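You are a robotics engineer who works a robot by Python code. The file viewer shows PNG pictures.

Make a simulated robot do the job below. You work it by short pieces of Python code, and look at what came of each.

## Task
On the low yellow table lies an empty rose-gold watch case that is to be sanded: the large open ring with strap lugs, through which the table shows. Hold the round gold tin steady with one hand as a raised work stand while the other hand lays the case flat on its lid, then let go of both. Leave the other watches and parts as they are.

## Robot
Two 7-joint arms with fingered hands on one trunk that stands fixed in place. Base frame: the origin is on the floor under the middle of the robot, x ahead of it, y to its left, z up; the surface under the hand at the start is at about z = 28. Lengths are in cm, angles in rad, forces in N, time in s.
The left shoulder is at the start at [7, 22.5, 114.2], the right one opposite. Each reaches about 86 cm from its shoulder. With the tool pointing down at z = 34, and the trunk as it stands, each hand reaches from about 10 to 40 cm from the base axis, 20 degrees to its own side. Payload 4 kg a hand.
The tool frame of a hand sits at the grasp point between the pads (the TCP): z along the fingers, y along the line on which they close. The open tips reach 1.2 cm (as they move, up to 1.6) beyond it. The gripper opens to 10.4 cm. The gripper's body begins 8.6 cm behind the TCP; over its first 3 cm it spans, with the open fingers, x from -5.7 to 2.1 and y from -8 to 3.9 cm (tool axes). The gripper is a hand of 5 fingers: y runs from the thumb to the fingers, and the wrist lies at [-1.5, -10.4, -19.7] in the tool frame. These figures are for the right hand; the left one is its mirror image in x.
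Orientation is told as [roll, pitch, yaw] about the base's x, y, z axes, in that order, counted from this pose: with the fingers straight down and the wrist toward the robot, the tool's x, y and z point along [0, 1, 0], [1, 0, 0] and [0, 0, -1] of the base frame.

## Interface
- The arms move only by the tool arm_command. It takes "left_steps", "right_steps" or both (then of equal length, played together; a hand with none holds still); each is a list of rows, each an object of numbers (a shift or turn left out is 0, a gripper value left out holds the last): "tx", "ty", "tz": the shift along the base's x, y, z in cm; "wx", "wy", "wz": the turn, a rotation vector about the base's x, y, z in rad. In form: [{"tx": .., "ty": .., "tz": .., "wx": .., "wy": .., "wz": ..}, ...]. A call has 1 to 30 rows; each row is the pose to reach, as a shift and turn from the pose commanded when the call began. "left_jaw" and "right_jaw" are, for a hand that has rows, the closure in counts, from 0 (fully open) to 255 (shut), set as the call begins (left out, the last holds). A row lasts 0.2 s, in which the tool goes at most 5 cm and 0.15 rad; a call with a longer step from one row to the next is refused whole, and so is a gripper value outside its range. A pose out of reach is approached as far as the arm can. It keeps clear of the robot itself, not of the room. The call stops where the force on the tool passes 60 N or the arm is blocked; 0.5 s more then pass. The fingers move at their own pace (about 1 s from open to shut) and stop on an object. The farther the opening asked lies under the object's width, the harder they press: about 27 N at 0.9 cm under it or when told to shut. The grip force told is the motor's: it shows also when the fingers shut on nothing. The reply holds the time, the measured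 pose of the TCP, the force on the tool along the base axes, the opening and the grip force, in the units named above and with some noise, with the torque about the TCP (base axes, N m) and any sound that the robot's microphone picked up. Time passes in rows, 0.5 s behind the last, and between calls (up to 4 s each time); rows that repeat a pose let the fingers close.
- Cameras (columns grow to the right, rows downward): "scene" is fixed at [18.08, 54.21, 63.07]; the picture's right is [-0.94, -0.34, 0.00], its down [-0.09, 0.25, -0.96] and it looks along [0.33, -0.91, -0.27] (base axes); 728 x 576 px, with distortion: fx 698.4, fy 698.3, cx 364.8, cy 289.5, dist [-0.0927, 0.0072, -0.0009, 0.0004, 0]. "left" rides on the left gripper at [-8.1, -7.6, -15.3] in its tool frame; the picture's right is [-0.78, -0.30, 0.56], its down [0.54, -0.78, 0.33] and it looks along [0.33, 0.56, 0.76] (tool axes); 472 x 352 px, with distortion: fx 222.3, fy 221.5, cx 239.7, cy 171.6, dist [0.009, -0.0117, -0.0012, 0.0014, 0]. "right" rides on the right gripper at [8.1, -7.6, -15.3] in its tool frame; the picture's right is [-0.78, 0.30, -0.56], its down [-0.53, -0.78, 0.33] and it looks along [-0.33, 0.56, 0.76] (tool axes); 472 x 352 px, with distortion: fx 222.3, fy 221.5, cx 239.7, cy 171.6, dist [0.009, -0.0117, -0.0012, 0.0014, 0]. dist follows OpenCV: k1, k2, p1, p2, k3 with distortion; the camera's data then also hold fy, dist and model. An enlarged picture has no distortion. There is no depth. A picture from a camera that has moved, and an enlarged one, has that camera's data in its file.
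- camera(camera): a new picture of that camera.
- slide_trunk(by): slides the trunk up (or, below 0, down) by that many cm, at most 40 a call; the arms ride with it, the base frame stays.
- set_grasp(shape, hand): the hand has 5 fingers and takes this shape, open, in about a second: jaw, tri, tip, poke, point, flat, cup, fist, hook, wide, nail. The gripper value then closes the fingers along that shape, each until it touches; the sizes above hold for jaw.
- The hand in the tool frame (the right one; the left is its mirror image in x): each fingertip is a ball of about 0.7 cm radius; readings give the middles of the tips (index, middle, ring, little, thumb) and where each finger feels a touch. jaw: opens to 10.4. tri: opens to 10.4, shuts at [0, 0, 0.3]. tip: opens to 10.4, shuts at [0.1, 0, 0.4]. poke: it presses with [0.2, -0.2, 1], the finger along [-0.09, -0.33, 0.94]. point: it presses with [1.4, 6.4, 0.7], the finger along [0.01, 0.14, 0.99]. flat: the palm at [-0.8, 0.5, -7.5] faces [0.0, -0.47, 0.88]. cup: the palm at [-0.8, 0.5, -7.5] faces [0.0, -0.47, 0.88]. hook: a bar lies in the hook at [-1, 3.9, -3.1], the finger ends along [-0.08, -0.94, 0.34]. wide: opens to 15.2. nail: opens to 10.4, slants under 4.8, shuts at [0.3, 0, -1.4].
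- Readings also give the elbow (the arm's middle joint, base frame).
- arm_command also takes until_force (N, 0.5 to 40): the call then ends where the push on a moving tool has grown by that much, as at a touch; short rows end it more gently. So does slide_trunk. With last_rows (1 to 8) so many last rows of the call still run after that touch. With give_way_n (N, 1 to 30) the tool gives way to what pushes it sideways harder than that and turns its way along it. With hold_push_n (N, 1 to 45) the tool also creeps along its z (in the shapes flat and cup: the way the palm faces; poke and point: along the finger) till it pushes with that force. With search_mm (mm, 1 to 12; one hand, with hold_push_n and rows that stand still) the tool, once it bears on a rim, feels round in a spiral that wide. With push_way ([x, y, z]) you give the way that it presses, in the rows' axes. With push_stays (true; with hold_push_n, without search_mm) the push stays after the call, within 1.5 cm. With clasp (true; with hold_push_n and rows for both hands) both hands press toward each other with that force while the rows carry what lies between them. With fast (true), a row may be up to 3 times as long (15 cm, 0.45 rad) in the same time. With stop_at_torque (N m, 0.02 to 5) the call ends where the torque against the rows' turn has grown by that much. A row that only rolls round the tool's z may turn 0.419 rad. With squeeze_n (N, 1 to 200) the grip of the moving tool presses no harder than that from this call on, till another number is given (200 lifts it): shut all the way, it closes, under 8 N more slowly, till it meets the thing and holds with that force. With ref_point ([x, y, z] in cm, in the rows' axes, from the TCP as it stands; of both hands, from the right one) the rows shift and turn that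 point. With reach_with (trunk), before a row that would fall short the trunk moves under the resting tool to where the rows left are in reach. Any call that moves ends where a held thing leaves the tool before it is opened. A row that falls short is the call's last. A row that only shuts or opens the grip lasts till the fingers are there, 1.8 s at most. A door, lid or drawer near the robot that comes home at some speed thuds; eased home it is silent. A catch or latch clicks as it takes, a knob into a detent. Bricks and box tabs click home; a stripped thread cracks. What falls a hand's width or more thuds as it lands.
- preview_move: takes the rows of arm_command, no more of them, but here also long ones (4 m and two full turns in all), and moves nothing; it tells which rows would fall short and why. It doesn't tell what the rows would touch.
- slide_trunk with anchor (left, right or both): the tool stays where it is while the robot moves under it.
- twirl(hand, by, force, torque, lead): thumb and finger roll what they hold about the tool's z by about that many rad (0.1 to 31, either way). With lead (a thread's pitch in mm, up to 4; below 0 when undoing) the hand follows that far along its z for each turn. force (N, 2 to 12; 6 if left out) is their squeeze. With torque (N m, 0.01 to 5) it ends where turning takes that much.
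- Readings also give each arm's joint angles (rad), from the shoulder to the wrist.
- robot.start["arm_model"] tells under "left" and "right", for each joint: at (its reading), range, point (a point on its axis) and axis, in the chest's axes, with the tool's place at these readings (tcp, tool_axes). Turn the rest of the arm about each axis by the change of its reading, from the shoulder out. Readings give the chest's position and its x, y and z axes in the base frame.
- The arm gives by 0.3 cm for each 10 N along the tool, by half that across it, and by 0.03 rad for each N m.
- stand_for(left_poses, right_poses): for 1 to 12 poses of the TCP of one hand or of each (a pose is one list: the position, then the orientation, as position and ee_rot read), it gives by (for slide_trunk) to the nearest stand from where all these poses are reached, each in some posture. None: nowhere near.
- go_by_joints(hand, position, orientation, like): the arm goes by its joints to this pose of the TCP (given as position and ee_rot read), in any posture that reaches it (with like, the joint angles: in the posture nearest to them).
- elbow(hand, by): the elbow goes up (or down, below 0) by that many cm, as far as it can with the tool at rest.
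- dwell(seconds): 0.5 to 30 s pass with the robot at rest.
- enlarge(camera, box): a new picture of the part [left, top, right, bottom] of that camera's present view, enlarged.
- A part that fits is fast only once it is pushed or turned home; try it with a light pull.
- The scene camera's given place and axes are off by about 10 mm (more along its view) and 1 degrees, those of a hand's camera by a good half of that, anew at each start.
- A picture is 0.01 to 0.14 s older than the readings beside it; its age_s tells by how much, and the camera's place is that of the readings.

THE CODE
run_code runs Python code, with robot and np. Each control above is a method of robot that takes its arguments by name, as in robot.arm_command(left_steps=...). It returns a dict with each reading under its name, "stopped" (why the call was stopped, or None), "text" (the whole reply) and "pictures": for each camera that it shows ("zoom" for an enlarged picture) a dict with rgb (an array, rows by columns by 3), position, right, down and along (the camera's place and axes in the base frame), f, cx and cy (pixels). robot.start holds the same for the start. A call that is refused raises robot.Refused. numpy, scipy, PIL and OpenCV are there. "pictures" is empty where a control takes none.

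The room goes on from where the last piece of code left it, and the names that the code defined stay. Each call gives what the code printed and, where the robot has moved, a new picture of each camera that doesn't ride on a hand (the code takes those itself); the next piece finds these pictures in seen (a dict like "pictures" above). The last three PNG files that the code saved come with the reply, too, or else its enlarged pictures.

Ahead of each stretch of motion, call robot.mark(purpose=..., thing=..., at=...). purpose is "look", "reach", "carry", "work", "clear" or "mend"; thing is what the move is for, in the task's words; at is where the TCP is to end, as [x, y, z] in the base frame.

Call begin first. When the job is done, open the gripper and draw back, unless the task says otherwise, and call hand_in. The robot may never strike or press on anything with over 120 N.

Request:
begin()

```text
The code runs in /workdir/runs/start0.
time_s: 0.0
left_position: [42.3, 12.23, 57.97]
left_ee_rot: [-0.001, 0.0, 0.001]
left_force: [-0.5, -0.4, 0.3]
left_torque: [0.03, -0.01, 0.01]
left_opening: 10.35
left_grip_force: 0.1
left_shape: jaw
left_fingertips: [[-0.67, 5.85, 0.29], [1.12, 5.84, 0.4], [2.76, 6.02, 0.03], [4.24, 5.71, -1.88], [0.03, -5.92, 0.26]]
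left_joint angles: [-0.091, 0.26, -0.55, 1.707, -0.232, -0.967, 0.709]
left_elbow: [5.72, 30.23, 82.32]
right_position: [45.46, -22.07, 55.02]
right_ee_rot: [0.0, 0.0, 0.001]
right_force: [-0.1, -0.6, -0.7]
right_torque: [0.02, -0.01, 0.01]
right_opening: 10.4
right_grip_force: 0.2
right_shape: jaw
right_fingertips: [[0.64, 5.76, 0.32], [-1.09, 5.93, 0.42], [-2.84, 5.88, -0.06], [-4.24, 5.71, -1.97], [-0.02, -6.0, 0.22]]
right_joint angles: [-0.005, 0.478, -0.546, 1.557, -0.002, -0.77, 0.712]
right_elbow: [8.77, -37.08, 84.36]
trunk travel left (down, up): [-63.7, 30.3]
chest position: [-0.03, 0.05, 114.23]
chest axes: [[1.0, 0.0, -0.0001], [0.0, 1.0, 0.0], [0.0001, 0.0, 1.0]]
at 0 s; pictures: scene
```

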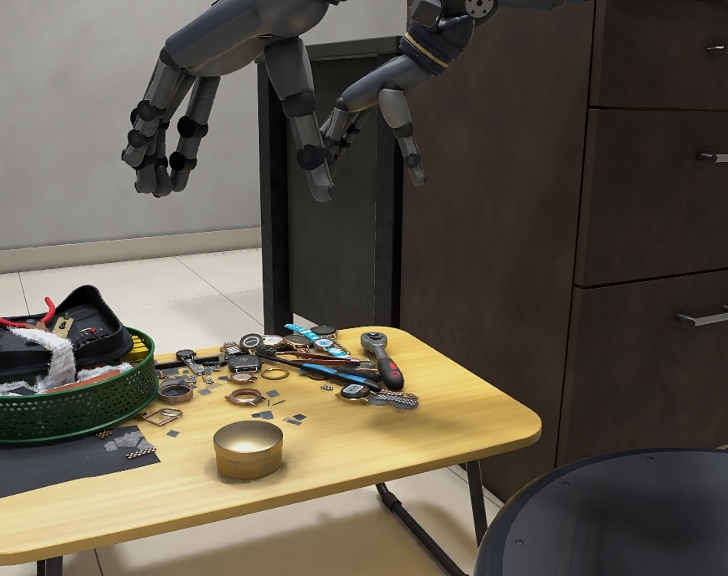

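```python
from PIL import Image
import json
def save(p,name,scale=1):
    im=Image.fromarray(p['rgb'].astype('uint8'))
    if scale!=1: im=im.resize((int(im.width*scale),int(im.height*scale)),Image.LANCZOS)
    im.save(name)
def info(p): return {k:(np.round(v,4).tolist() if isinstance(v,(list,np.ndarray,float)) else v) for k,v in p.items() if k!='rgb'}
print(robot.start.keys())
print(info(robot.start['pictures']['scene']))
z1=robot.enlarge(camera='scene',box=[130,310,430,500])['pictures']['zoom']; save(z1,'z1.png'); print(info(z1))
l0=robot.camera(camera='left')['pictures']['left']; save(l0,'l0.png',2); print(info(l0))
r0=robot.camera(camera='right')['pictures']['right']; save(r0,'r0.png',2); print(info(r0))
print(robot.start['arm_model'])
```

```text
dict_keys(['stopped', 'text', 'time_s', 'left_position', 'left_ee_rot', 'left_force', 'left_torque', 'left_opening', 'left_grip_force', 'left_shape', 'left_fingertips', 'left_joint angles', 'left_elbow', 'right_position', 'right_ee_rot', 'right_force', 'right_torque', 'right_opening', 'right_grip_force', 'right_shape', 'right_fingertips', 'right_joint angles', 'right_elbow', 'trunk travel left (down, up)', 'chest position', 'chest axes', 'pictures', 'arm_model'])
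{'position': [18.08, 54.21, 63.07], 'right': [-0.9405, -0.3397, 0.0], 'down': [-0.0911, 0.2522, -0.9634], 'along': [0.3272, -0.9061, -0.2682], 'f': 698.4, 'cx': 364.8, 'cy': 289.5, 'fy': 698.3, 'dist': [-0.0927, 0.0072, -0.0009, 0.0004, 0.0], 'model': 'radial', 'age_s': 0.078}
{'position': [18.08, 54.21, 63.07], 'right': [-0.9405, -0.3397, 0.0], 'down': [-0.0911, 0.2522, -0.9634], 'along': [0.3272, -0.9061, -0.2682], 'f': 1664.2, 'cx': 571.1, 'cy': 6.7, 'age_s': 0.078}
{'position': [34.52, 4.14, 73.33], 'right': [-0.2972, -0.7761, -0.5564], 'down': [-0.7768, 0.5353, -0.3319], 'along': [0.5553, 0.3335, -0.7618], 'f': 222.3, 'cx': 239.7, 'cy': 171.6, 'fy': 221.5, 'dist': [0.009, -0.0117, -0.0012, 0.0014, 0.0], 'model': 'radial', 'age_s': 0.025}
{'position': [37.82, -14.01, 70.18], 'right': [0.2961, -0.7761, 0.5567], 'down': [-0.7764, -0.5351, -0.333], 'along': [0.5563, -0.3336, -0.7611], 'f': 222.3, 'cx': 239.7, 'cy': 171.6, 'fy': 221.5, 'dist': [0.009, -0.0117, -0.0012, 0.0014, 0.0], 'model': 'radial', 'age_s': 0.05}
{'left': {'at': [-0.09041, 0.2597, -0.55048, 1.70693, -0.23161, -0.96656, 0.7086], 'range': [[-1.15192, 2.96706], [-0.40143, 2.56563], [-2.56563, 2.56563], [0.03491, 2.51327], [-2.86234, 2.86234], [-2.00713, 2.00713], [-3.00197, 3.00197]], 'point': [[6.99, 15.5, 0.01], [6.99, 22.5, 0.01], [6.13, 25.05, -9.52], [5.79, 29.97, -32.18], [14.18, 25.02, -34.92], [31.9, 13.73, -36.56], [35.21, 13.73, -40.96]], 'axis': [[0.0, -1.0, 0.0], [0.9959, 0.0, -0.0902], [0.0872, -0.2567, 0.9625], [-0.5407, -0.8237, -0.1707], [-0.8408, 0.5358, 0.078], [-0.5201, -0.7591, -0.3916], [-0.6016, 0.0001, 0.7988]], 'slides': [False, False, False, False, False, False, False], 'tcp': [42.34, 12.23, -56.29], 'tool_axes': [[0.0002, 1.0, 0.0001], [1.0, -0.0002, -0.0003], [-0.0003, 0.0001,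 -1.0]]}, 'right': {'at': [-0.00454, 0.47909, -0.54681, 1.55631, -0.00175, -0.76969, 0.71175], 'range': [[-1.15192, 2.96706], [-0.40143, 2.56563], [-2.56563, 2.56563], [0.03491, 2.51327], [-2.86234, 2.86234], [-2.00713, 2.00713], [-3.00197, 3.00197]], 'point': [[6.99, -15.5, 0.01], [6.99, -22.5, 0.01], [6.95, -27.06, -8.78], [8.57, -36.78, -29.76], [17.0, -33.21, -34.07], [34.98, -23.63, -39.48], [38.29, -23.62, -43.87]], 'axis': [[0.0, -1.0, 0.0], [-1.0, 0.0, 0.0044], [-0.0039, -0.461, -0.8874], [0.5217, -0.758, 0.3915], [0.853, 0.4547, -0.2563], [0.5217, -0.7572, 0.393], [0.6018, 0.0001, -0.7986]], 'slides': [False, False, False, False, False, False, False], 'tcp': [45.42, -22.12, -59.2], 'tool_axes': [[-0.0002, 1.0, 0.0001], [1.0, 0.0002, 0.0], [0.0, 0.0001, -1.0]]}}
at 0 s; pictures: z1.png, l0.png, r0.png
```

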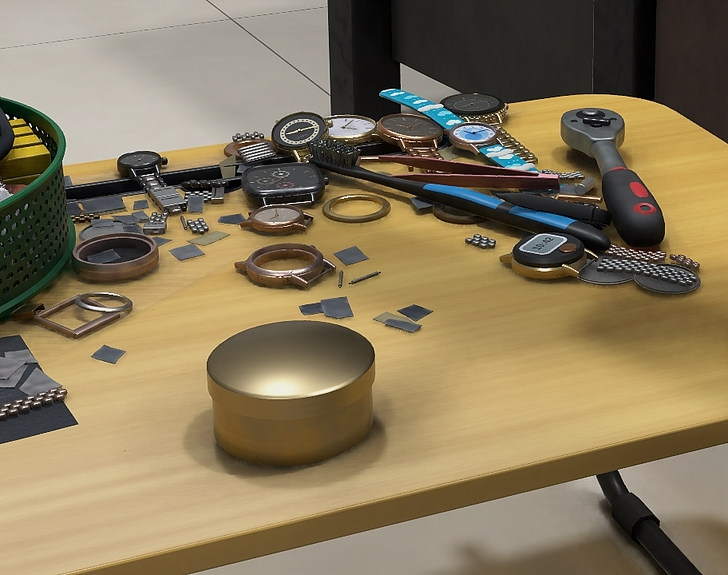

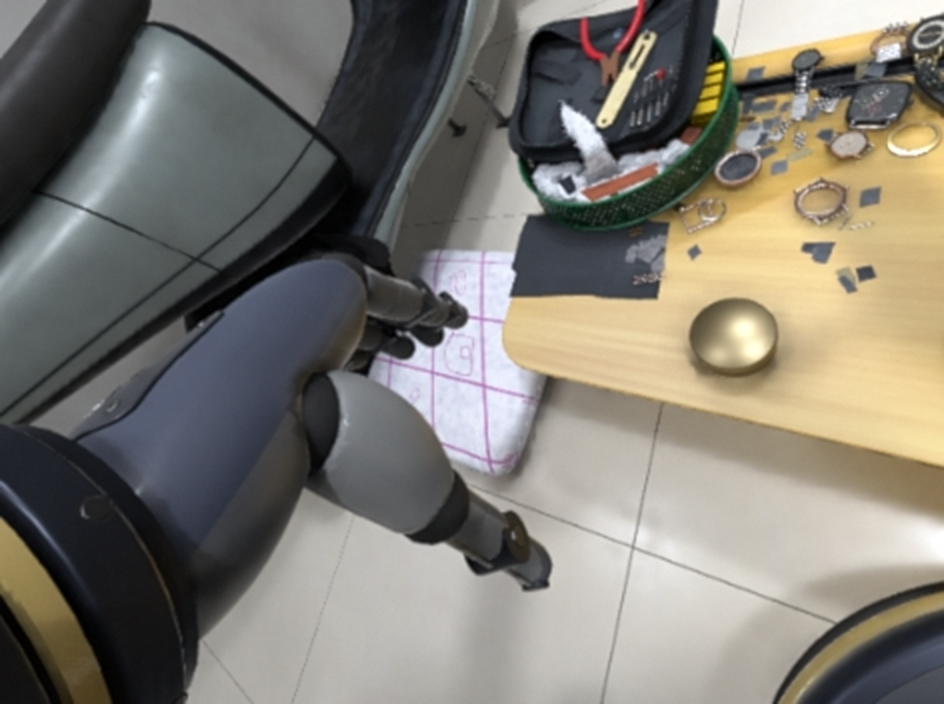

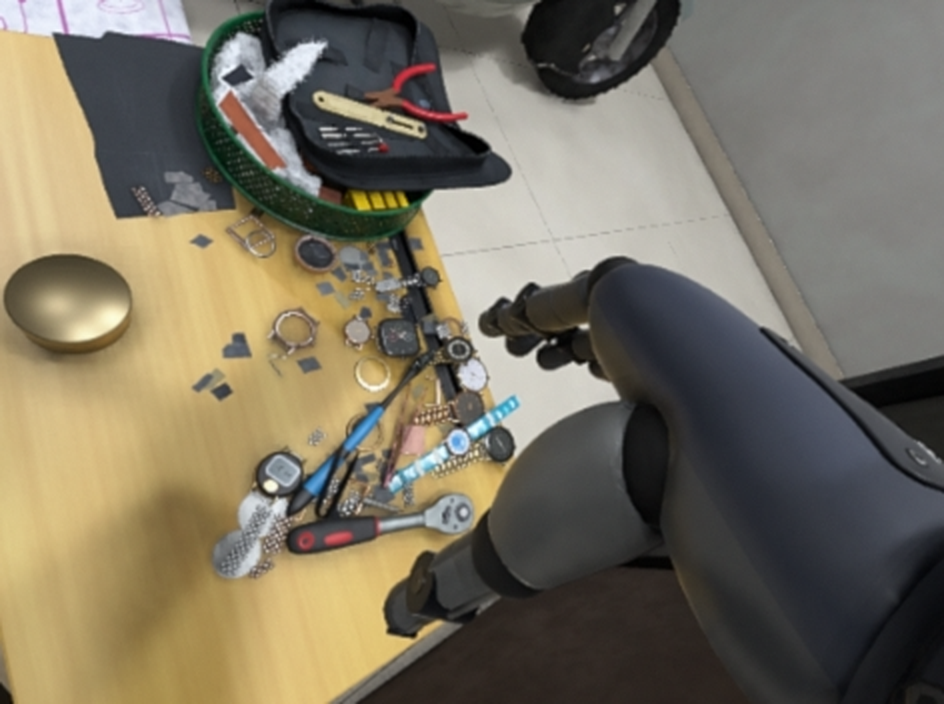

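```python
zs=robot.enlarge(camera='scene',box=[190,370,310,490])['pictures']['zoom']; save(zs,'zs.png'); print(info(zs))
zl=robot.enlarge(camera='left',box=[335,75,455,195])['pictures']['zoom']; save(zl,'zl.png'); print(info(zl))
zr=robot.enlarge(camera='right',box=[0,100,180,220])['pictures']['zoom']; save(zr,'zr.png'); print(info(zr))
print(zs['rgb'].shape,zl['rgb'].shape,zr['rgb'].shape)
```

```text
{'position': [18.08, 54.21, 63.07], 'right': [-0.9405, -0.3397, 0.0], 'down': [-0.0911, 0.2522, -0.9634], 'along': [0.3272, -0.9061, -0.2682], 'f': 3265.2, 'cx': 907.0, 'cy': -377.3, 'age_s': 0.078}
{'position': [34.52, 4.14, 73.33], 'right': [-0.2972, -0.7761, -0.5564], 'down': [-0.7768, 0.5353, -0.3319], 'along': [0.5553, 0.3335, -0.7618], 'f': 647.6, 'cx': -215.6, 'cy': 281.7, 'age_s': 0.025}
{'position': [37.82, -14.01, 70.18], 'right': [0.2961, -0.7761, 0.5567], 'down': [-0.7764, -0.5351, -0.333], 'along': [0.5563, -0.3336, -0.7611], 'f': 573.7, 'cx': 625.9, 'cy': 204.8, 'age_s': 0.05}
(575, 728, 3) (351, 472, 3) (351, 472, 3)
at 0 s; pictures: zs.png, zl.png, zr.png
```

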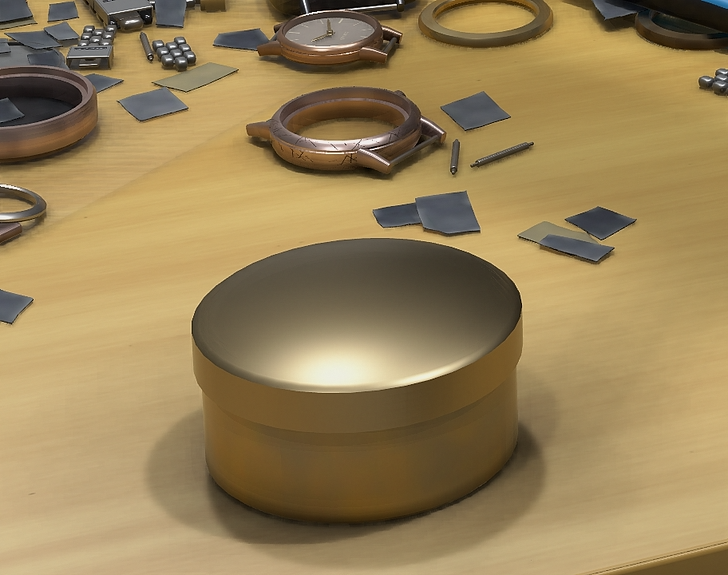

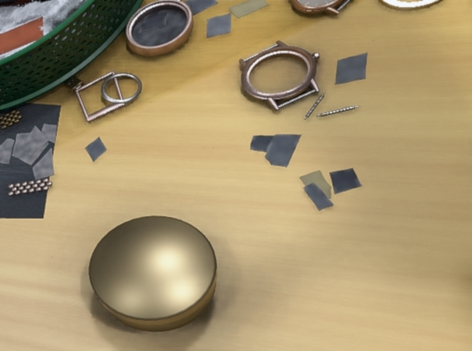

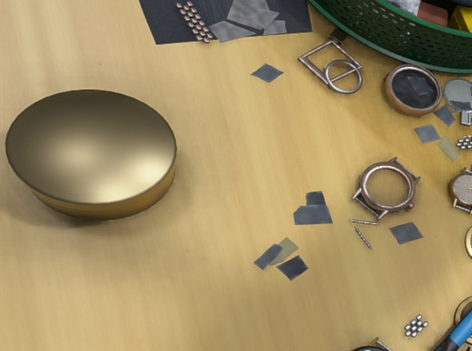

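```python
import cv2
def ray(p,u,v):
    if 'dist' in p and p.get('dist') is not None:
        K=np.array([[p['f'],0,p['cx']],[0,p.get('fy',p['f']),p['cy']],[0,0,1]])
        x,y=cv2.undistortPoints(np.array([[[u,v]]],float),K,np.array(p['dist']))[0,0]
    else: x,y=(u-p['cx'])/p['f'],(v-p['cy'])/p['f']
    d=np.array(p['right'])*x+np.array(p['down'])*y+np.array(p['along'])
    return np.array(p['position'],float),d/np.linalg.norm(d)
def onz(p,u,v,z):
    o,d=ray(p,u,v); return o+d*(z-o[2])/d[2]
def tri(obs):
    A=np.zeros((3,3));b=np.zeros(3);rs=[]
    for p,u,v in obs:
        o,d=ray(p,u,v);M=np.eye(3)-np.outer(d,d);A+=M;b+=M@o;rs.append((o,M))
    X=np.linalg.solve(A,b)
    return X,[round(float(np.linalg.norm(M@(X-o))),2) for o,M in rs]
def proj(p,X):
    X=np.atleast_2d(X)-np.array(p['position'])
    c=np.stack([X@np.array(p['right']),X@np.array(p['down']),X@np.array(p['along'])],1)
    if 'dist' in p and p.get('dist') is not None:
        K=np.array([[p['f'],0,p['cx']],[0,p.get('fy',p['f']),p['cy']],[0,0,1]])
        return cv2.projectPoints(c,np.zeros(3),np.zeros(3),K,np.array(p['dist']))[0][:,0]
    return np.stack([c[:,0]/c[:,2]*p['f']+p['cx'],c[:,1]/c[:,2]*p['f']+p['cy']],1)
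np.set_printoptions(precision=2,suppress=True)
F={'sqA':[(zs,476,110),(zl,352,69),(zr,406,233)],
'sqB':[(zs,600,222),(zl,345,179),(zr,292,267)],
'sqC':[(z1,108,354),(zl,96,149),(zr,267,73)],
'sqD':[(zs,153,105),(zl,219,26),(zr,427,134)],
'case':[(zs,346,116),(zl,280,74),(zr,388,186)],
'tin':[(zs,357,312),(zl,153,266),(zr,91,146)]}
for k,o in F.items():
    print(k,tri(o),tri(o[1:]),tri(o[:2])[0],tri([o[0],o[2]])[0])
zc=robot.enlarge(camera='scene',box=[215,378,279,418])['pictures']['zoom']; save(zc,'zc.png'); print(info(zc))
zlc=robot.enlarge(camera='left',box=[385,78,445,122])['pictures']['zoom']; save(zlc,'zlc.png',2); print(info(zlc))
zrc=robot.enlarge(camera='right',box=[117,142,177,186])['pictures']['zoom']; save(zrc,'zrc.png',2); print(info(zrc))
```

```text
sqA (array([ 55.81, -16.68,  27.67]), [0.08, 0.66, 0.58]) (array([ 55.64, -16.57,  28.14]), [0.61, 0.61]) [ 56.25 -16.92  27.53] [ 55.47 -16.62  27.59]
sqB (array([ 49.88, -11.82,  27.73]), [0.13, 0.75, 0.69]) (array([ 49.49, -11.66,  29.06]), [0.67, 0.67]) [ 50.47 -12.29  27.33] [ 49.49 -11.64  27.64]
sqC (array([60.86, -2.78, 27.93]), [0.08, 0.56, 0.51]) (array([60.47, -2.83, 28.68]), [0.51, 0.51]) [61.34 -3.03 27.74] [60.57 -2.65 27.84]
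sqD (array([ 63.93, -13.91,  27.73]), [0.09, 0.57, 0.48]) (array([ 63.9 , -13.87,  27.85]), [0.53, 0.53]) [ 64.27 -14.04  27.7 ] [ 63.63 -13.88  27.64]
case (array([ 57.93, -13.74,  28.38]), [0.03, 0.51, 0.5]) (array([ 57.78, -13.69,  28.69]), [0.5, 0.5]) [ 58.3  -13.91  28.29] [ 57.67 -13.69  28.31]
tin (array([49.83, -0.24, 31.04]), [0.23, 0.75, 0.72]) (array([49.19, -0.52, 32.89]), [0.59, 0.59]) [50.53 -0.77 30.5 ] [49.45  0.13 30.96]
{'position': [18.08, 54.21, 63.07], 'right': [-0.9405, -0.3397, 0.0], 'down': [-0.0911, 0.2522, -0.9634], 'along': [0.3272, -0.9061, -0.2682], 'f': 7838.0, 'cx': 1694.5, 'cy': -938.2, 'age_s': 0.078}
{'position': [34.52, 4.14, 73.33], 'right': [-0.2972, -0.7761, -0.5564], 'down': [-0.7768, 0.5353, -0.3319], 'along': [0.5553, 0.3335, -0.7618], 'f': 1738.9, 'cx': -1130.2, 'cy': 734.7, 'age_s': 0.025}
{'position': [37.82, -14.01, 70.18], 'right': [0.2961, -0.7761, 0.5567], 'down': [-0.7764, -0.5351, -0.333], 'along': [0.5563, -0.3336, -0.7611], 'f': 1746.3, 'cx': 964.7, 'cy': 234.8, 'age_s': 0.05}
at 0 s; pictures: zc.png, zlc.png, zrc.png
```

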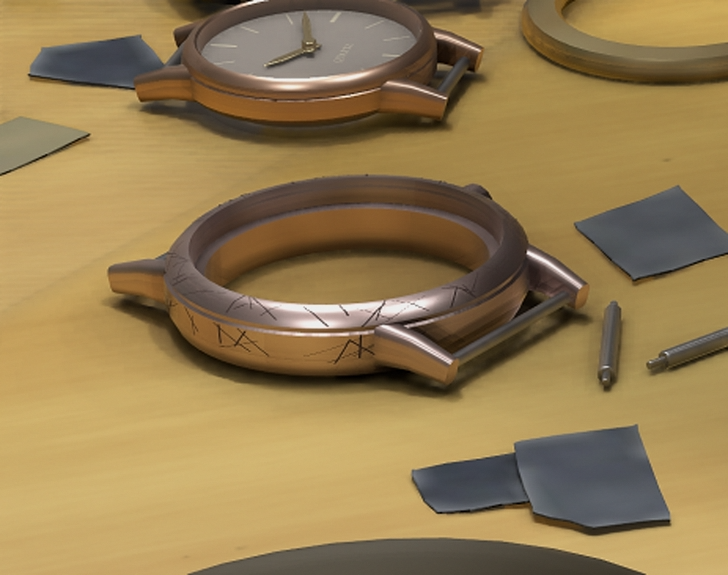

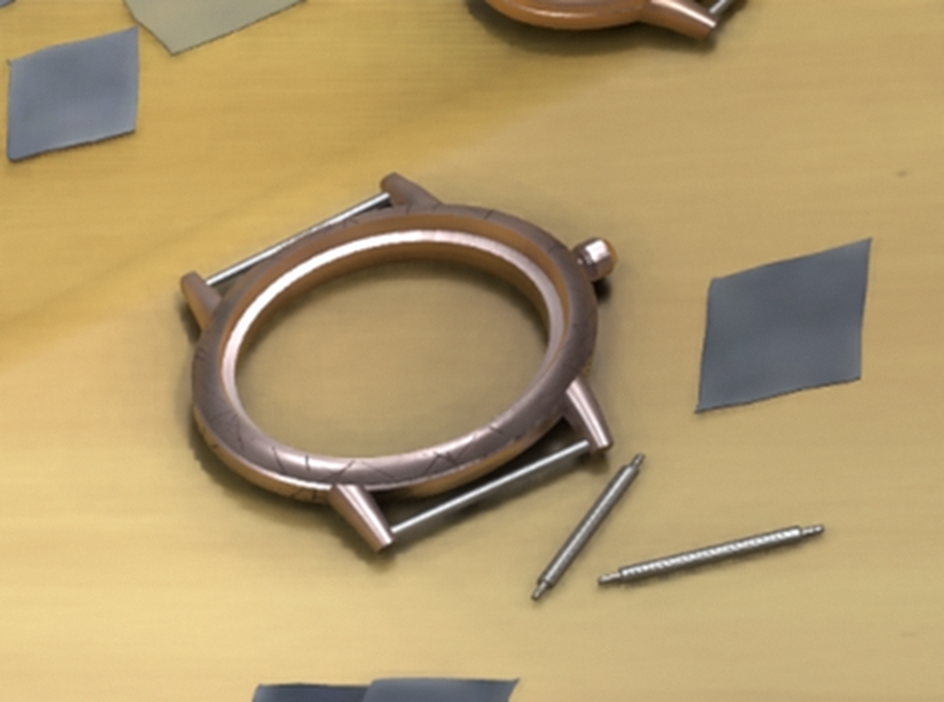

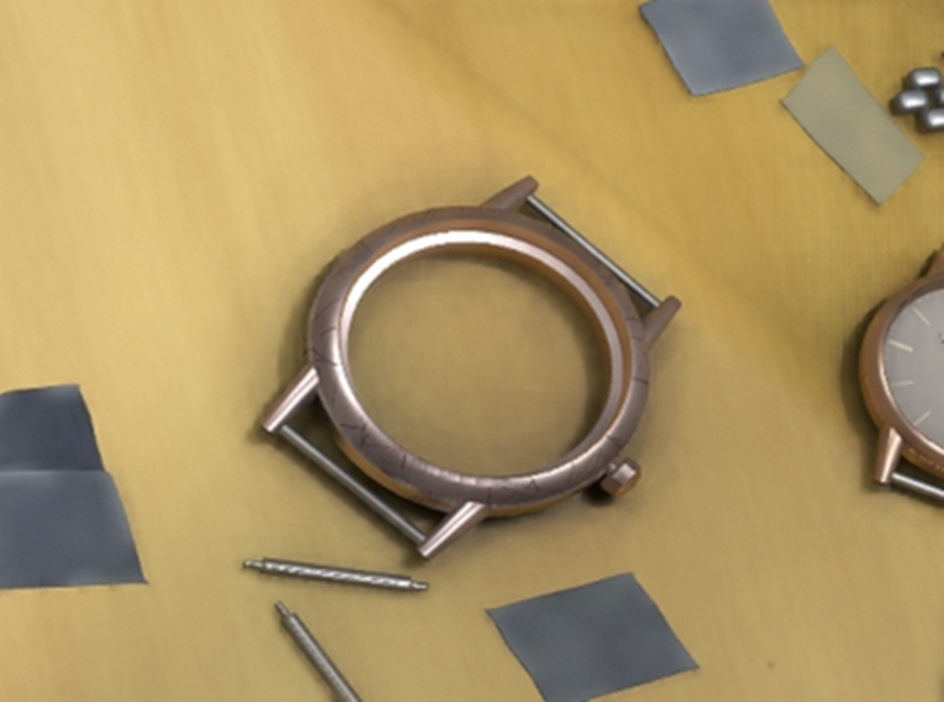

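```python
T=27.75
lug={'n1':[(zc,452,368),(zlc,383/2,540/2),(zrc,270/2,424/2)],
'n2':[(zc,583,292),(zlc,603/2,443/2),(zrc,425/2,550/2)],
'f1':[(zc,112,275),(zlc,190/2,280/2),(zrc,531/2,183/2)],
'f2':[(zlc,390/2,181/2),(zrc,675/2,303/2)],
'crown':[(zlc,600/2,258/2),(zrc,623/2,480/2)]}
for k,o in lug.items():
    print(k,tri(o),[onz(p,u,v,T+0.4)[:2] for p,u,v in o])
for nm,uv in {'bar1a':(245,565),'bar1b':(428,587),'bar2a':(279,605)}.items(): print(nm,onz(zrc,uv[0]/2,uv[1]/2,T))
def circfit(P):
    P=np.array(P)[:,:2];A=np.c_[2*P,np.ones(len(P))];s=np.linalg.lstsq(A,(P**2).sum(1),rcond=None)[0]
    r=np.sqrt(s[2]+s[0]**2+s[1]**2);return s[:2],round(r,3),np.round(np.linalg.norm(P-s[:2],axis=1)-r,2)
print('case R',circfit([onz(zrc,u/2,v/2,T+0.65) for u,v in [(308,340),(335,265),(400,218),(460,207),(580,245),(648,380),(625,440),(570,488),(500,503),(400,476),(340,428)]]))
print('case L',circfit([onz(zlc,u/2,v/2,T+0.65) for u,v in [(193,385),(215,310),(320,228),(450,204),(550,235),(597,310),(575,390),(470,462),(300,488),(215,443)]]))
for h in (3.0,3.3,3.6):
    print('tin S',h,circfit([onz(zs,u,v,T+h) for u,v in [(192,325),(205,355),(250,380),(330,392),(420,382),(490,350),(522,305),(500,268),(440,244),(380,238),(290,249),(220,281)]]))
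print('tin bottom',circfit([onz(zs,u,v,T) for u,v in [(208,470),(230,497),(280,517),(345,523),(420,511),(480,485),(515,445)]]))
print('edge L',[onz(l0,u/2,v/2,T) for u,v in [(505,340),(530,368),(660,399),(800,430),(940,461)]])
s0=robot.start['pictures']['scene']
print('edge S',[onz(s0,u,v,T) for u,v in [(10,555),(200,511),(400,463),(520,438)]])
print('basket',[onz(s0,u,v,T) for u,v in [(0,447),(60,440),(120,424),(155,402)]])
for nm,uv in {'watch':(358,331),'goldring':(372,373),'case2':(315,252),'buckle':(252,237),'digital':(280,472),'sqA':(310,364),'pair':(237,346)}.items(): print(nm,onz(r0,uv[0]/2,uv[1]/2,T+0.3))
```

```text
n1 (array([ 56.01, -12.28,  27.97]), [0.12, 0.66, 0.55]) [array([ 55.64, -11.78]), array([ 56.66, -12.33]), array([ 55.34, -12.28])]
n2 (array([ 55.63, -14.5 ,  27.93]), [0.11, 0.66, 0.56]) [array([ 55.24, -13.93]), array([ 56.26, -14.52]), array([ 54.94, -14.49])]
f1 (array([ 60.52, -13.06,  27.96]), [0.08, 0.58, 0.5]) [array([ 60.17, -12.6 ]), array([ 61.08, -13.08]), array([ 59.85, -13.09])]
f2 (array([ 60.11, -15.24,  28.11]), [0.56, 0.56]) [array([ 60.73, -15.25]), array([ 59.48, -15.31])]
crown (array([ 57.56, -15.86,  28.36]), [0.58, 0.58]) [array([ 58.32, -15.97]), array([ 57.02, -15.95])]
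bar1a [ 53.85 -12.94  27.75]
bar1b [ 54.72 -14.76  27.75]
bar2a [ 53.62 -13.5   27.75]
case R (array([ 57.4 , -13.77]), np.float64(1.944), array([ 0.03, -0.  , -0.01, -0.01,  0.01,  0.02, -0.01,  0.01, -0.01,
       -0.03,  0.01]))
case L (array([ 58.67, -13.79]), np.float64(1.945), array([-0.02, -0.02,  0.01,  0.02, -0.  , -0.01,  0.02, -0.05,  0.04,
        0.02]))
tin S 3.0 (array([50.05, -0.35]), np.float64(3.424), array([-0.02, -0.03, -0.04, -0.  ,  0.06,  0.  ,  0.01, -0.03, -0.04,
       -0.  ,  0.06,  0.03]))
tin S 3.3 (array([49.75,  0.15]), np.float64(3.392), array([-0.02, -0.03, -0.04, -0.  ,  0.06,  0.  ,  0.01, -0.03, -0.04,
       -0.  ,  0.06,  0.03]))
tin S 3.6 (array([49.45,  0.66]), np.float64(3.361), array([-0.02, -0.03, -0.03, -0.  ,  0.06,  0.  ,  0.01, -0.03, -0.04,
       -0.  ,  0.06,  0.03]))
tin bottom (array([50.05, -0.29]), np.float64(3.262), array([-0.01,  0.01, -0.  ,  0.01, -0.01,  0.  ,  0.  ]))
edge L [array([65.84, 20.55, 27.75]), array([60.34, 19.01, 27.75]), array([49.45,  7.97, 27.75]), array([41.57, -0.28, 27.75]), array([35.76, -6.33, 27.75])]
edge S [array([60.94, 20.2 , 27.75]), array([50.02,  8.85, 27.75]), array([35.89, -5.46, 27.75]), array([ 25.27, -14.8 ,  27.75])]
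basket [array([76.37,  6.65, 27.75]), array([71.49,  2.92, 27.75]), array([67.89, -2.67, 27.75]), array([67.76, -9.05, 27.75])]
watch [ 60.97 -18.99  28.05]
goldring [ 57.66 -22.36  28.05]
case2 [ 66.25 -11.04  28.05]
buckle [63.57 -5.67 28.05]
digital [ 45.32 -19.37  28.05]
sqA [ 55.15 -16.69  28.05]
pair [ 53.2  -10.6   28.05]
at 0 s; pictures: none, as the robot has not moved
```

```python
from scipy.spatial.transform import Rotation as Rot
R0=np.array([[0,1,0],[1,0,0],[0,0,-1.]]).T
def Rof(rpy): return Rot.from_euler('xyz',rpy).as_matrix()@R0
def rpyof(R): return Rot.from_matrix(R@R0.T).as_euler('xyz')
d=np.radians
for roll in (-45,-55,-65):
  for yaw in (-20,0,20,40):
    r=robot.stand_for(left_poses=[[50,-0.3,29.8,d(roll),0,d(yaw)]])
    print('L',roll,yaw,r['text'] if isinstance(r,dict) else r)
for yaw in (0,30,52,80,108):
    r=robot.stand_for(right_poses=[[58,-13.8,28.3,0,0,d(yaw)],[50,-0.3,31.5,0,0,d(yaw)]])
    print('R',yaw,r['text'] if isinstance(r,dict) else r)
```

```text
L -45 -20 by: -40.0
L -45 0 by: -40.0
L -45 20 by: -30.0
L -45 40 by: -40.0
L -55 -20 by: -50.0
L -55 0 by: -40.0
L -55 20 by: -40.0
L -55 40 by: -40.0
L -65 -20 by: -50.0
L -65 0 by: -40.0
L -65 20 by: -40.0
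L -65 40 by: -30.0
R 0 by: -40.0
R 30 by: -40.0
R 52 by: -50.0
R 80 by: -60.0
R 108 by: -60.0
at 0 s; pictures: scene
```

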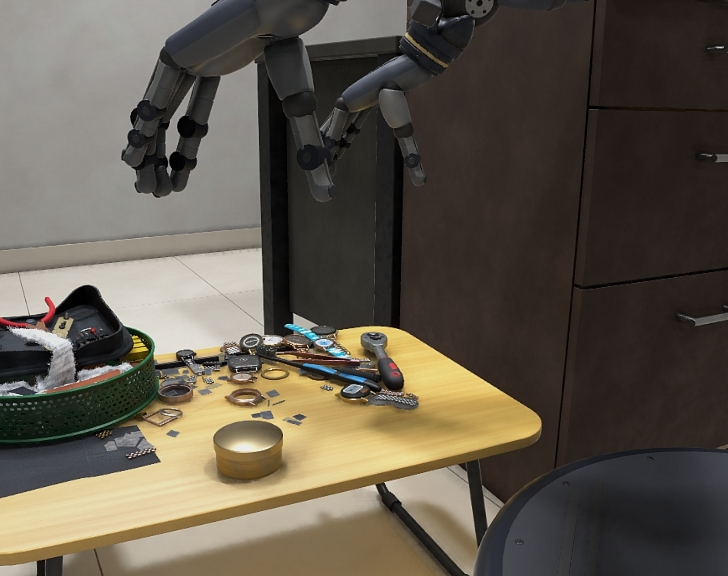

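```python
from scipy.optimize import least_squares
AM=robot.start['arm_model']
print(AM['left']['tool_axes'])
def fk(h,q,chest):
    m=AM[h];R=np.eye(3);t=np.zeros(3);pts=[]
    for i in range(7):
        p=np.array(m['point'][i]);a=np.array(m['axis'][i]);a=a/np.linalg.norm(a)
        pts.append(R@p+t+chest)
        Ri=Rot.from_rotvec(a*(q[i]-m['at'][i])).as_matrix()
        t=t+R@(p-Ri@p);R=R@Ri
    return R@np.array(m['tcp'])+t+chest,R@np.array(m['tool_axes']).T,np.array(pts)
def ik(h,P,R,q0,chest,w=0.3):
    rg=np.array(AM[h]['range']);q=np.array(q0,float)
    for it in range(3):
        qq=q.copy()
        def f(x):
            p,r,_=fk(h,x,chest)
            return np.r_[p-P,20*Rot.from_matrix(r@R.T).as_rotvec(),w*(x-qq)]
        q=least_squares(f,np.clip(q,rg[:,0]+.011,rg[:,1]-.011),bounds=(rg[:,0]+.01,rg[:,1]-.01)).x
    p,r,pts=fk(h,q,chest)
    return q,np.linalg.norm(p-P),np.linalg.norm(Rot.from_matrix(r@R.T).as_rotvec()),pts
for dz in (-30,-35,-40,-45):
    ch=np.array([0,0,114.2+dz])
    for yaw in (0,52,108):
        for P in ([58,-13.8,28.3],[50,-0.3,31.5]):
            q,e,er,pts=ik('right',np.array(P),Rof([0,0,d(yaw)]),AM['right']['at'],ch)
            print(dz,'R',yaw,P[0],q,round(e,2),round(er,3),'elbow',pts[3],'d',np.linalg.norm(pts[5]-pts[1]).round(1))
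    for roll,yaw in ((-55,0),(-55,25),(-65,40)):
        q,e,er,pts=ik('left',np.array([50,-.3,29.8]),Rof([d(roll),0,d(yaw)]),AM['left']['at'],ch)
        print(dz,'L',roll,yaw,q,round(e,2),round(er,3),'elbow',pts[3],'wrist',pts[5],'d',np.linalg.norm(pts[5]-pts[1]).round(1))
```

```text
[[0.0002, 1.0, 0.0001], [1.0, -0.0002, -0.0003], [-0.0003, 0.0001, -1.0]]
-30 R 0 58 [ 0.37  0.22 -0.61  1.22  0.01 -0.86  0.63] 0.0 0.0 elbow [ 20.16 -28.44  54.48] d 54.8
-30 R 0 50 [ 0.22  0.01 -0.71  1.44 -0.3  -1.12  0.8 ] 0.0 0.0 elbow [ 15.63 -21.57  52.32] d 50.8
-30 R 52 58 [ 0.5   0.26 -0.53  0.98  0.96 -0.86 -0.87] 0.0 0.0 elbow [ 23.81 -30.06  56.78] d 58.3
-30 R 52 50 [ 0.45  0.28 -0.91  1.39  0.63 -0.84 -0.18] 0.0 0.0 elbow [ 22.02 -30.13  55.78] d 51.8
-30 R 108 58 [ 0.93  0.01 -0.07  0.13  0.7  -1.28 -2.14] 1.08 0.056 elbow [ 34.6  -22.79  66.03] d 64.1
-30 R 108 50 [ 0.59  0.01 -0.57  0.9   0.97 -1.38 -1.57] 0.0 0.0 elbow [ 26.81 -21.91  57.76] d 59.3
-30 L -55 0 [ 0.06 -0.04 -0.13  1.19  1.16 -0.65 -0.3 ] 0.0 0.0 elbow [11.03 20.97 51.43] wrist [39.55 16.72 39.88] d 55.3
-30 L -55 25 [-0.08 -0.02 -0.35  1.33  0.09 -0.17  1.03] 0.0 0.0 elbow [ 6.35 21.14 51.18] wrist [33.34 10.71 39.89] d 52.9
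-30 L -65 40 [-0.15 -0.26 -0.13  1.21  0.07  0.13  0.94] 0.0 0.0 elbow [ 4.12 13.88 52.41] wrist [30.1   7.17 36.78] d 54.9
-35 R 0 58 [ 0.37  0.26 -0.6   1.39  0.06 -1.02  0.61] 0.0 0.0 elbow [ 20.15 -29.81  49.78] d 51.7
-35 R 0 50 [ 0.24  0.03 -0.71  1.59 -0.25 -1.27  0.75] 0.0 0.0 elbow [ 16.27 -22.02  47.49] d 47.7
-35 R 52 58 [ 0.5   0.35 -0.58  1.18  0.94 -0.95 -0.7 ] 0.0 0.0 elbow [ 23.59 -32.69  52.51] d 55.4
-35 R 52 50 [ 0.47  0.31 -0.87  1.54  0.62 -0.98 -0.12] 0.0 0.0 elbow [ 22.49 -31.12  51.32] d 48.8
-35 R 108 58 [ 0.91  0.05 -0.21  0.32  0.83 -1.46 -2.01] 0.0 0.0 elbow [ 34.16 -23.59  60.42] d 63.8
-35 R 108 50 [ 0.6   0.08 -0.62  1.1   1.03 -1.46 -1.42] 0.0 0.0 elbow [ 27.05 -23.92  52.97] d 56.7
-35 L -55 0 [ 0.07  0.16 -0.39  1.41  1.06 -0.55  0.13] 0.0 0.0 elbow [11.05 27.01 46.7 ] wrist [39.55 16.72 39.88] d 51.4
-35 L -55 25 [-0.12 -0.02 -0.34  1.54  0.06 -0.34  1.03] 0.0 0.0 elbow [ 4.78 21.12 46.25] wrist [33.34 10.71 39.89] d 48.8
-35 L -65 40 [-0.23 -0.3  -0.13  1.44 -0.   -0.03  0.96] 0.0 0.0 elbow [ 1.7  12.63 48.1 ] wrist [30.1   7.17 36.78] d 50.7
-40 R 0 58 [ 0.39  0.29 -0.58  1.54  0.1  -1.17  0.6 ] 0.0 0.0 elbow [ 20.75 -30.76  45.31] d 48.8
-40 R 0 50 [ 0.28  0.03 -0.71  1.72 -0.22 -1.42  0.72] 0.0 0.0 elbow [ 17.54 -22.07  42.89] d 44.9
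-40 R 52 58 [ 0.53  0.41 -0.59  1.34  0.93 -1.05 -0.57] 0.0 0.0 elbow [ 23.91 -34.48  48.46] d 52.7
-40 R 52 50 [ 0.5   0.33 -0.84  1.66  0.63 -1.12 -0.07] 0.0 0.0 elbow [ 23.42 -31.64  47.02] d 46.1
-40 R 108 58 [ 0.82  0.14 -0.36  0.7   0.98 -1.6  -1.79] 0.0 0.0 elbow [ 32.15 -26.27  53.1 ] d 61.5
-40 R 108 50 [ 0.64  0.12 -0.63  1.24  1.07 -1.54 -1.3 ] 0.0 0.0 elbow [ 27.82 -25.24  48.69] d 54.4
-40 L -55 0 [ 0.1   0.28 -0.5   1.59  0.89 -0.56  0.49] 0.0 0.0 elbow [11.92 30.65 42.54] wrist [39.55 16.72 39.89] d 47.7
-40 L -55 25 [-0.15 -0.03 -0.34  1.72  0.04 -0.5   1.05] 0.0 0.0 elbow [ 4.06 20.97 41.31] wrist [33.34 10.71 39.89] d 44.8
-40 L -65 40 [-0.28 -0.32 -0.16  1.64 -0.09 -0.19  1.01] 0.0 0.0 elbow [ 0.16 11.68 43.72] wrist [30.1   7.17 36.78] d 46.6
-45 R 0 58 [ 0.43  0.31 -0.57  1.65  0.14 -1.31  0.59] 0.0 0.0 elbow [ 21.9  -31.39  41.08] d 46.3
-45 R 0 50 [ 0.34  0.02 -0.71  1.82 -0.19 -1.57  0.69] 0.0 0.0 elbow [ 19.39 -21.76  38.58] d 42.6
-45 R 52 58 [ 0.56  0.44 -0.58  1.46  0.94 -1.15 -0.48] 0.0 0.0 elbow [ 24.62 -35.66  44.54] d 50.4
-45 R 52 50 [ 0.55  0.33 -0.81  1.76  0.66 -1.25 -0.03] 0.0 0.0 elbow [ 24.79 -31.76  42.94] d 43.8
-45 R 108 58 [ 0.81  0.19 -0.4   0.88  1.06 -1.69 -1.65] 0.0 0.0 elbow [ 31.94 -27.98  48.23] d 59.6
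-45 R 108 50 [ 0.68  0.14 -0.63  1.35  1.12 -1.62 -1.19] 0.0 0.0 elbow [ 28.95 -25.98  44.75] d 52.5
-45 L -55 0 [ 0.09  0.27 -0.44  1.75  0.78 -0.7   0.62] 0.0 0.0 elbow [11.76 30.38 37.45] wrist [39.55 16.72 39.89] d 44.2
-45 L -55 25 [-0.14 -0.04 -0.35  1.87  0.02 -0.66  1.06] 0.0 0.0 elbow [ 4.14 20.66 36.32] wrist [33.34 10.71 39.89] d 41.1
-45 L -65 40 [-0.31 -0.34 -0.2   1.81 -0.17 -0.34  1.07] 0.0 0.0 elbow [-0.61 11.17 39.09] wrist [30.1   7.17 36.78] d 42.7
at 0 s; pictures: none, as the robot has not moved
```

```python
robot.mark(purpose='reach',thing='round gold tin',at=[50,-0.3,29.8])
r=robot.set_grasp(shape='tri',hand='left'); print(r['text'])
robot.mark(purpose='reach',thing='rose-gold watch case',at=[58,-13.8,28.3])
r=robot.set_grasp(shape='nail',hand='right'); print(r['text'])
zh=robot.enlarge(camera='scene',box=[100,0,480,230])['pictures']['zoom']; save(zh,'zh.png')
l1=robot.camera(camera='left')['pictures']['left']; save(l1,'l1.png',2)
r1=robot.camera(camera='right')['pictures']['right']; save(r1,'r1.png',2)
```

```text
time_s: 0.9
left_position: [42.3, 12.24, 57.98]
left_ee_rot: [-0.001, 0.0, 0.001]
left_force: [-1.0, -0.8, 0.1]
left_torque: [-0.02, -0.01, -0.02]
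left_opening: 10.23
left_grip_force: 0.0
left_shape: tri
left_fingertips: [[-0.68, 5.87, 0.31], [0.96, 5.96, 0.33], [2.48, -0.76, -5.01], [3.54, -0.89, -5.47], [0.03, -5.92, 0.26]]
left_joint angles: [-0.091, 0.26, -0.55, 1.707, -0.232, -0.967, 0.709]
left_elbow: [5.72, 30.23, 82.32]
right_position: [45.46, -22.07, 55.02]
right_ee_rot: [0.0, 0.0, 0.001]
right_force: [0.4, -0.2, -0.6]
right_torque: [0.01, -0.01, -0.02]
right_opening: 10.4
right_grip_force: 0.0
right_shape: jaw
right_fingertips: [[0.64, 5.76, 0.32], [-1.09, 5.93, 0.42], [-2.84, 5.88, -0.06], [-4.24, 5.71, -1.97], [-0.02, -6.0, 0.22]]
right_joint angles: [-0.005, 0.478, -0.546, 1.557, -0.002, -0.77, 0.712]
right_elbow: [8.77, -37.08, 84.36]
trunk travel left (down, up): [-63.7, 30.3]
chest position: [-0.03, 0.04, 114.23]
chest axes: [[1.0, 0.0, -0.0001], [0.0, 1.0, 0.0], [0.0001, 0.0, 1.0]]
time_s: 1.8
left_position: [42.3, 12.23, 57.97]
left_ee_rot: [-0.001, 0.0, 0.001]
left_force: [0.5, 1.1, -0.8]
left_torque: [-0.01, 0.02, -0.01]
left_opening: 10.23
left_grip_force: 0.0
left_shape: tri
left_fingertips: [[-0.68, 5.87, 0.31], [0.96, 5.96, 0.33], [2.54, -0.74, -5.47], [3.54, -0.81, -6.26], [0.0, -5.99, 0.17]]
left_joint angles: [-0.091, 0.26, -0.55, 1.707, -0.232, -0.967, 0.709]
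left_elbow: [5.72, 30.23, 82.32]
right_position: [45.46, -22.07, 55.03]
right_ee_rot: [0.0, 0.0, 0.001]
right_force: [-0.5, 0.5, 0.0]
right_torque: [0.0, 0.0, 0.02]
right_opening: 10.33
right_grip_force: 0.1
right_shape: nail
right_fingertips: [[0.09, 5.75, 0.34], [-0.9, -0.39, -4.24], [-2.5, -0.79, -4.97], [-3.68, -0.86, -5.5], [-0.02, -6.0, 0.22]]
right_joint angles: [-0.005, 0.478, -0.546, 1.557, -0.002, -0.77, 0.712]
right_elbow: [8.77, -37.08, 84.36]
trunk travel left (down, up): [-63.7, 30.3]
chest position: [-0.03, 0.05, 114.23]
chest axes: [[1.0, 0.0, -0.0001], [0.0, 1.0, 0.0], [0.0001, 0.0, 1.0]]
at 2 s; pictures: scene, zh.png, l1.png, r1.png
```

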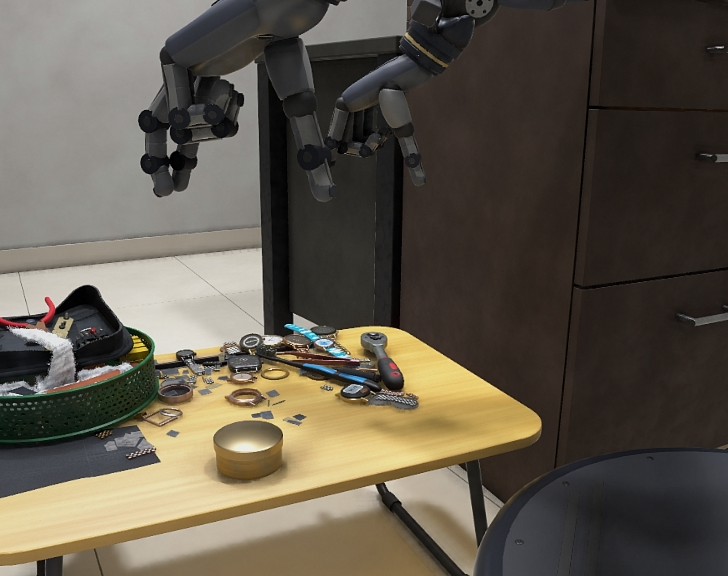

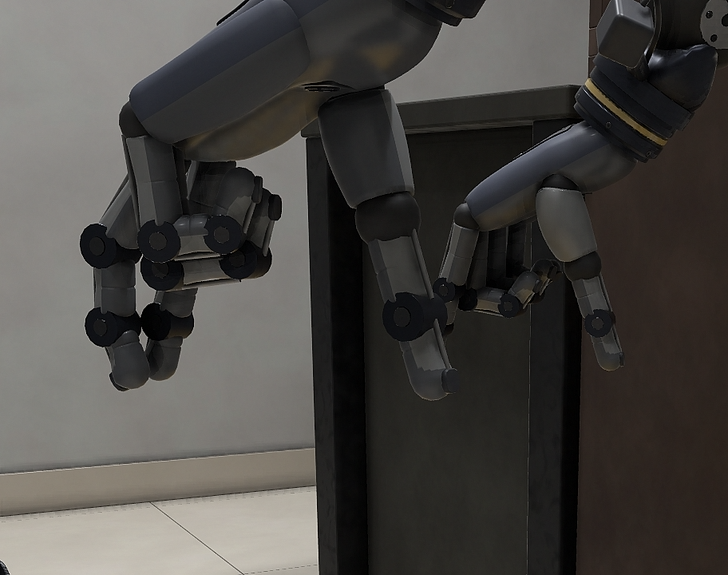

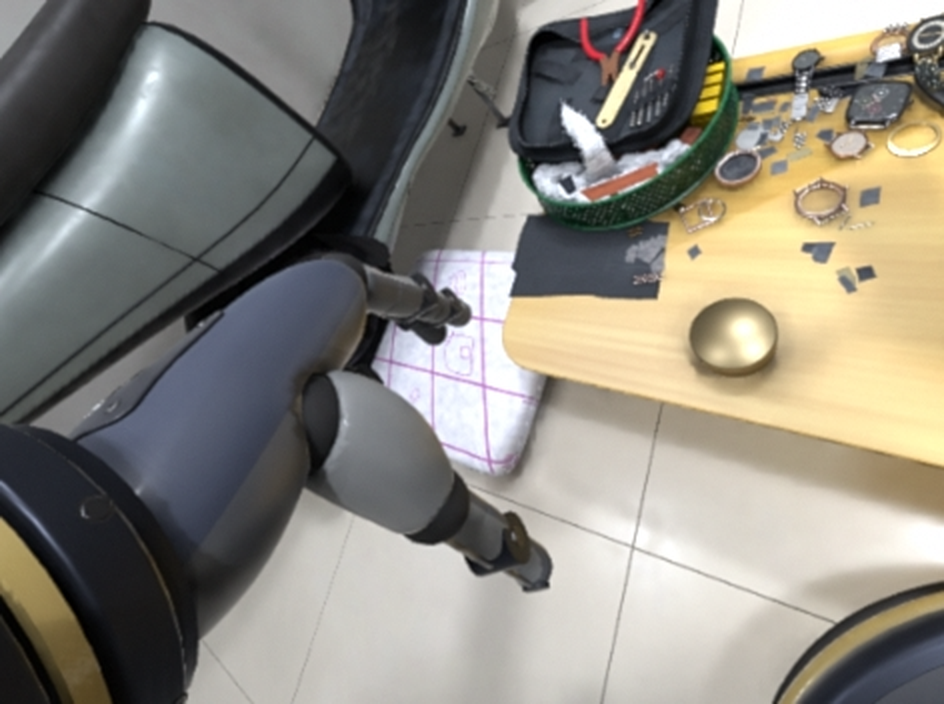

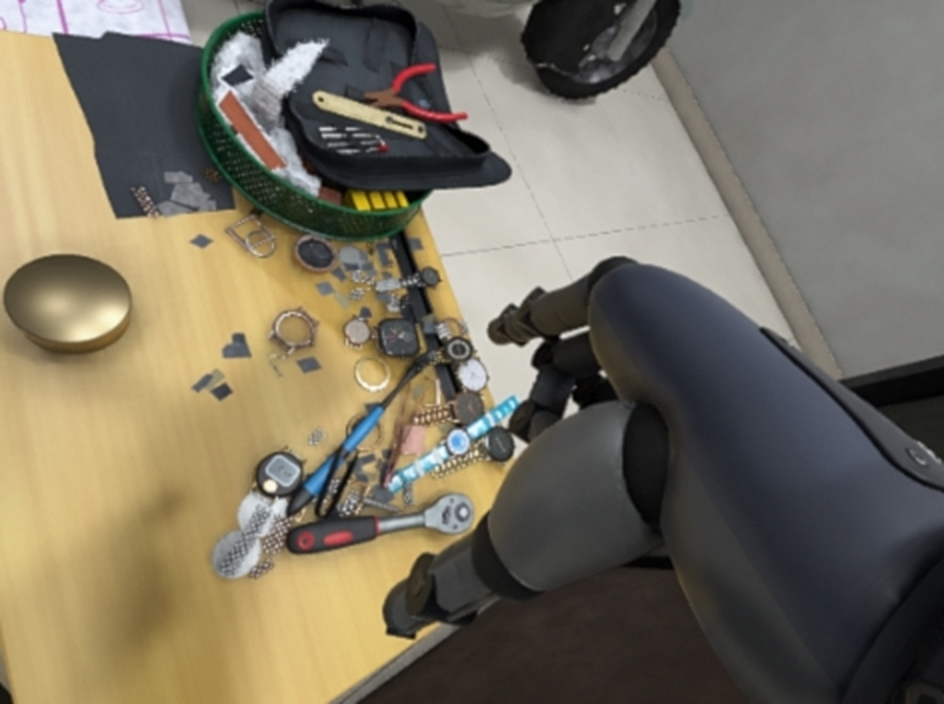

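```python
PL=np.array(r['left_position']);RL=Rof(r['left_ee_rot']);PR=np.array(r['right_position']);RR=Rof(r['right_ee_rot'])
def toolx(p,u,v,x,P,R):
    o,dd=ray(p,u,v);o=R.T@(o-P);dd=R.T@dd;return o+dd*(x-o[0])/dd[0]
for nm,(u,v,x) in {'thumbtip':(432,381,0),'midtip':(130,370,.96),'idxtip':(162,362,-.68),'midDIP':(112,326,1.0),'midPIP':(108,245,1.1),'idxDIP':(168,320,-.7),'ringPIP':(168,272,2.9),'ringDIP':(248,262,2.7),'litPIP':(162,242,4.5),'litDIP':(225,233,4.0),'litMCP':(143,122,4.6),'thIP':(413,314,0),'thMCP':(388,212,0),'thCMC':(355,100,0)}.items():
    print(nm,toolx(zh,u,v,x,PL,RL))
for nm,(u,v,x) in {'thumbtip':(609,358,0),'idxMCP':(465,215,1.0),'idxPIP':(447,290,0.5),'thIP':(598,323,0),'thMCP':(583,264,0)}.items():
    print('R',nm,toolx(zh,u,v,x,PR,RR))
def tips(r,h): 
    return np.array(r[h+'_position'])+np.array(r[h+'_fingertips'])@Rof(r[h+'_ee_rot']).T
print(proj(zh,tips(r,'left')),proj(zh,tips(r,'right')))
print(proj(l1,tips(r,'left'))*2,proj(r1,tips(r,'right'))*2)
za=robot.enlarge(camera='right',box=[180,130,300,220])['pictures']['zoom']; save(za,'za.png',2)
zb=robot.enlarge(camera='right',box=[160,250,280,340])['pictures']['zoom']; save(zb,'zb.png',2)
print(proj(za,tips(r,'right'))*2,proj(zb,tips(r,'right'))*2)
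zt=robot.enlarge(camera='scene',box=[310,90,440,195])['pictures']['zoom']; save(zt,'zt.png')
print(proj(zt,tips(r,'right')))
```

```text
thumbtip [ 0.   -6.19  0.95]
midtip [0.96 5.61 0.95]
idxtip [-0.68  5.32  0.82]
midDIP [ 1.    6.22 -0.66]
midPIP [ 1.1   6.04 -3.58]
idxDIP [-0.7   4.93 -0.78]
ringPIP [ 2.9   2.34 -2.77]
ringDIP [ 2.7  -0.7  -3.14]
litPIP [ 4.5   1.41 -3.83]
litDIP [ 4.   -0.67 -4.12]
litMCP [ 4.6   1.74 -7.56]
thIP [ 0.   -5.51 -1.34]
thMCP [ 0.   -4.66 -4.76]
thCMC [ 0.   -3.54 -8.4 ]
R thumbtip [ 0.   -6.22  1.04]
R idxMCP [ 1.    2.63 -7.26]
R idxPIP [ 0.5   4.06 -2.79]
R thIP [ 0.   -5.5  -1.02]
R thMCP [ 0.   -4.5  -4.46]
[[148.9  348.1 ]
 [120.92 353.08]
 [247.96 190.13]
 [232.45 164.52]
 [426.51 358.54]] [[425.44 339.64]
 [522.81 266.04]
 [537.41 252.94]
 [544.51 243.61]
 [605.87 344.21]]
[[457.22 314.5 ]
 [432.53 331.27]
 [335.98 446.97]
 [296.9  459.02]
 [532.03 574.23]] [[510.09 323.15]
 [567.05 423.66]
 [613.74 452.08]
 [649.53 467.43]
 [427.2  579.14]]
[[ 589.35  245.47]
 [ 810.29  637.23]
 [ 991.    747.86]
 [1129.39  807.55]
 [ 266.69 1244.09]] [[ 743.98 -685.03]
 [ 963.48 -295.8 ]
 [1143.03 -185.89]
 [1280.52 -126.58]
 [ 423.41  307.12]]
[[ 66.22 435.32]
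 [347.98 222.34]
 [390.23 184.44]
 [410.78 157.44]
 [588.34 448.54]]
at 2 s; pictures: za.png, zb.png, zt.png
```

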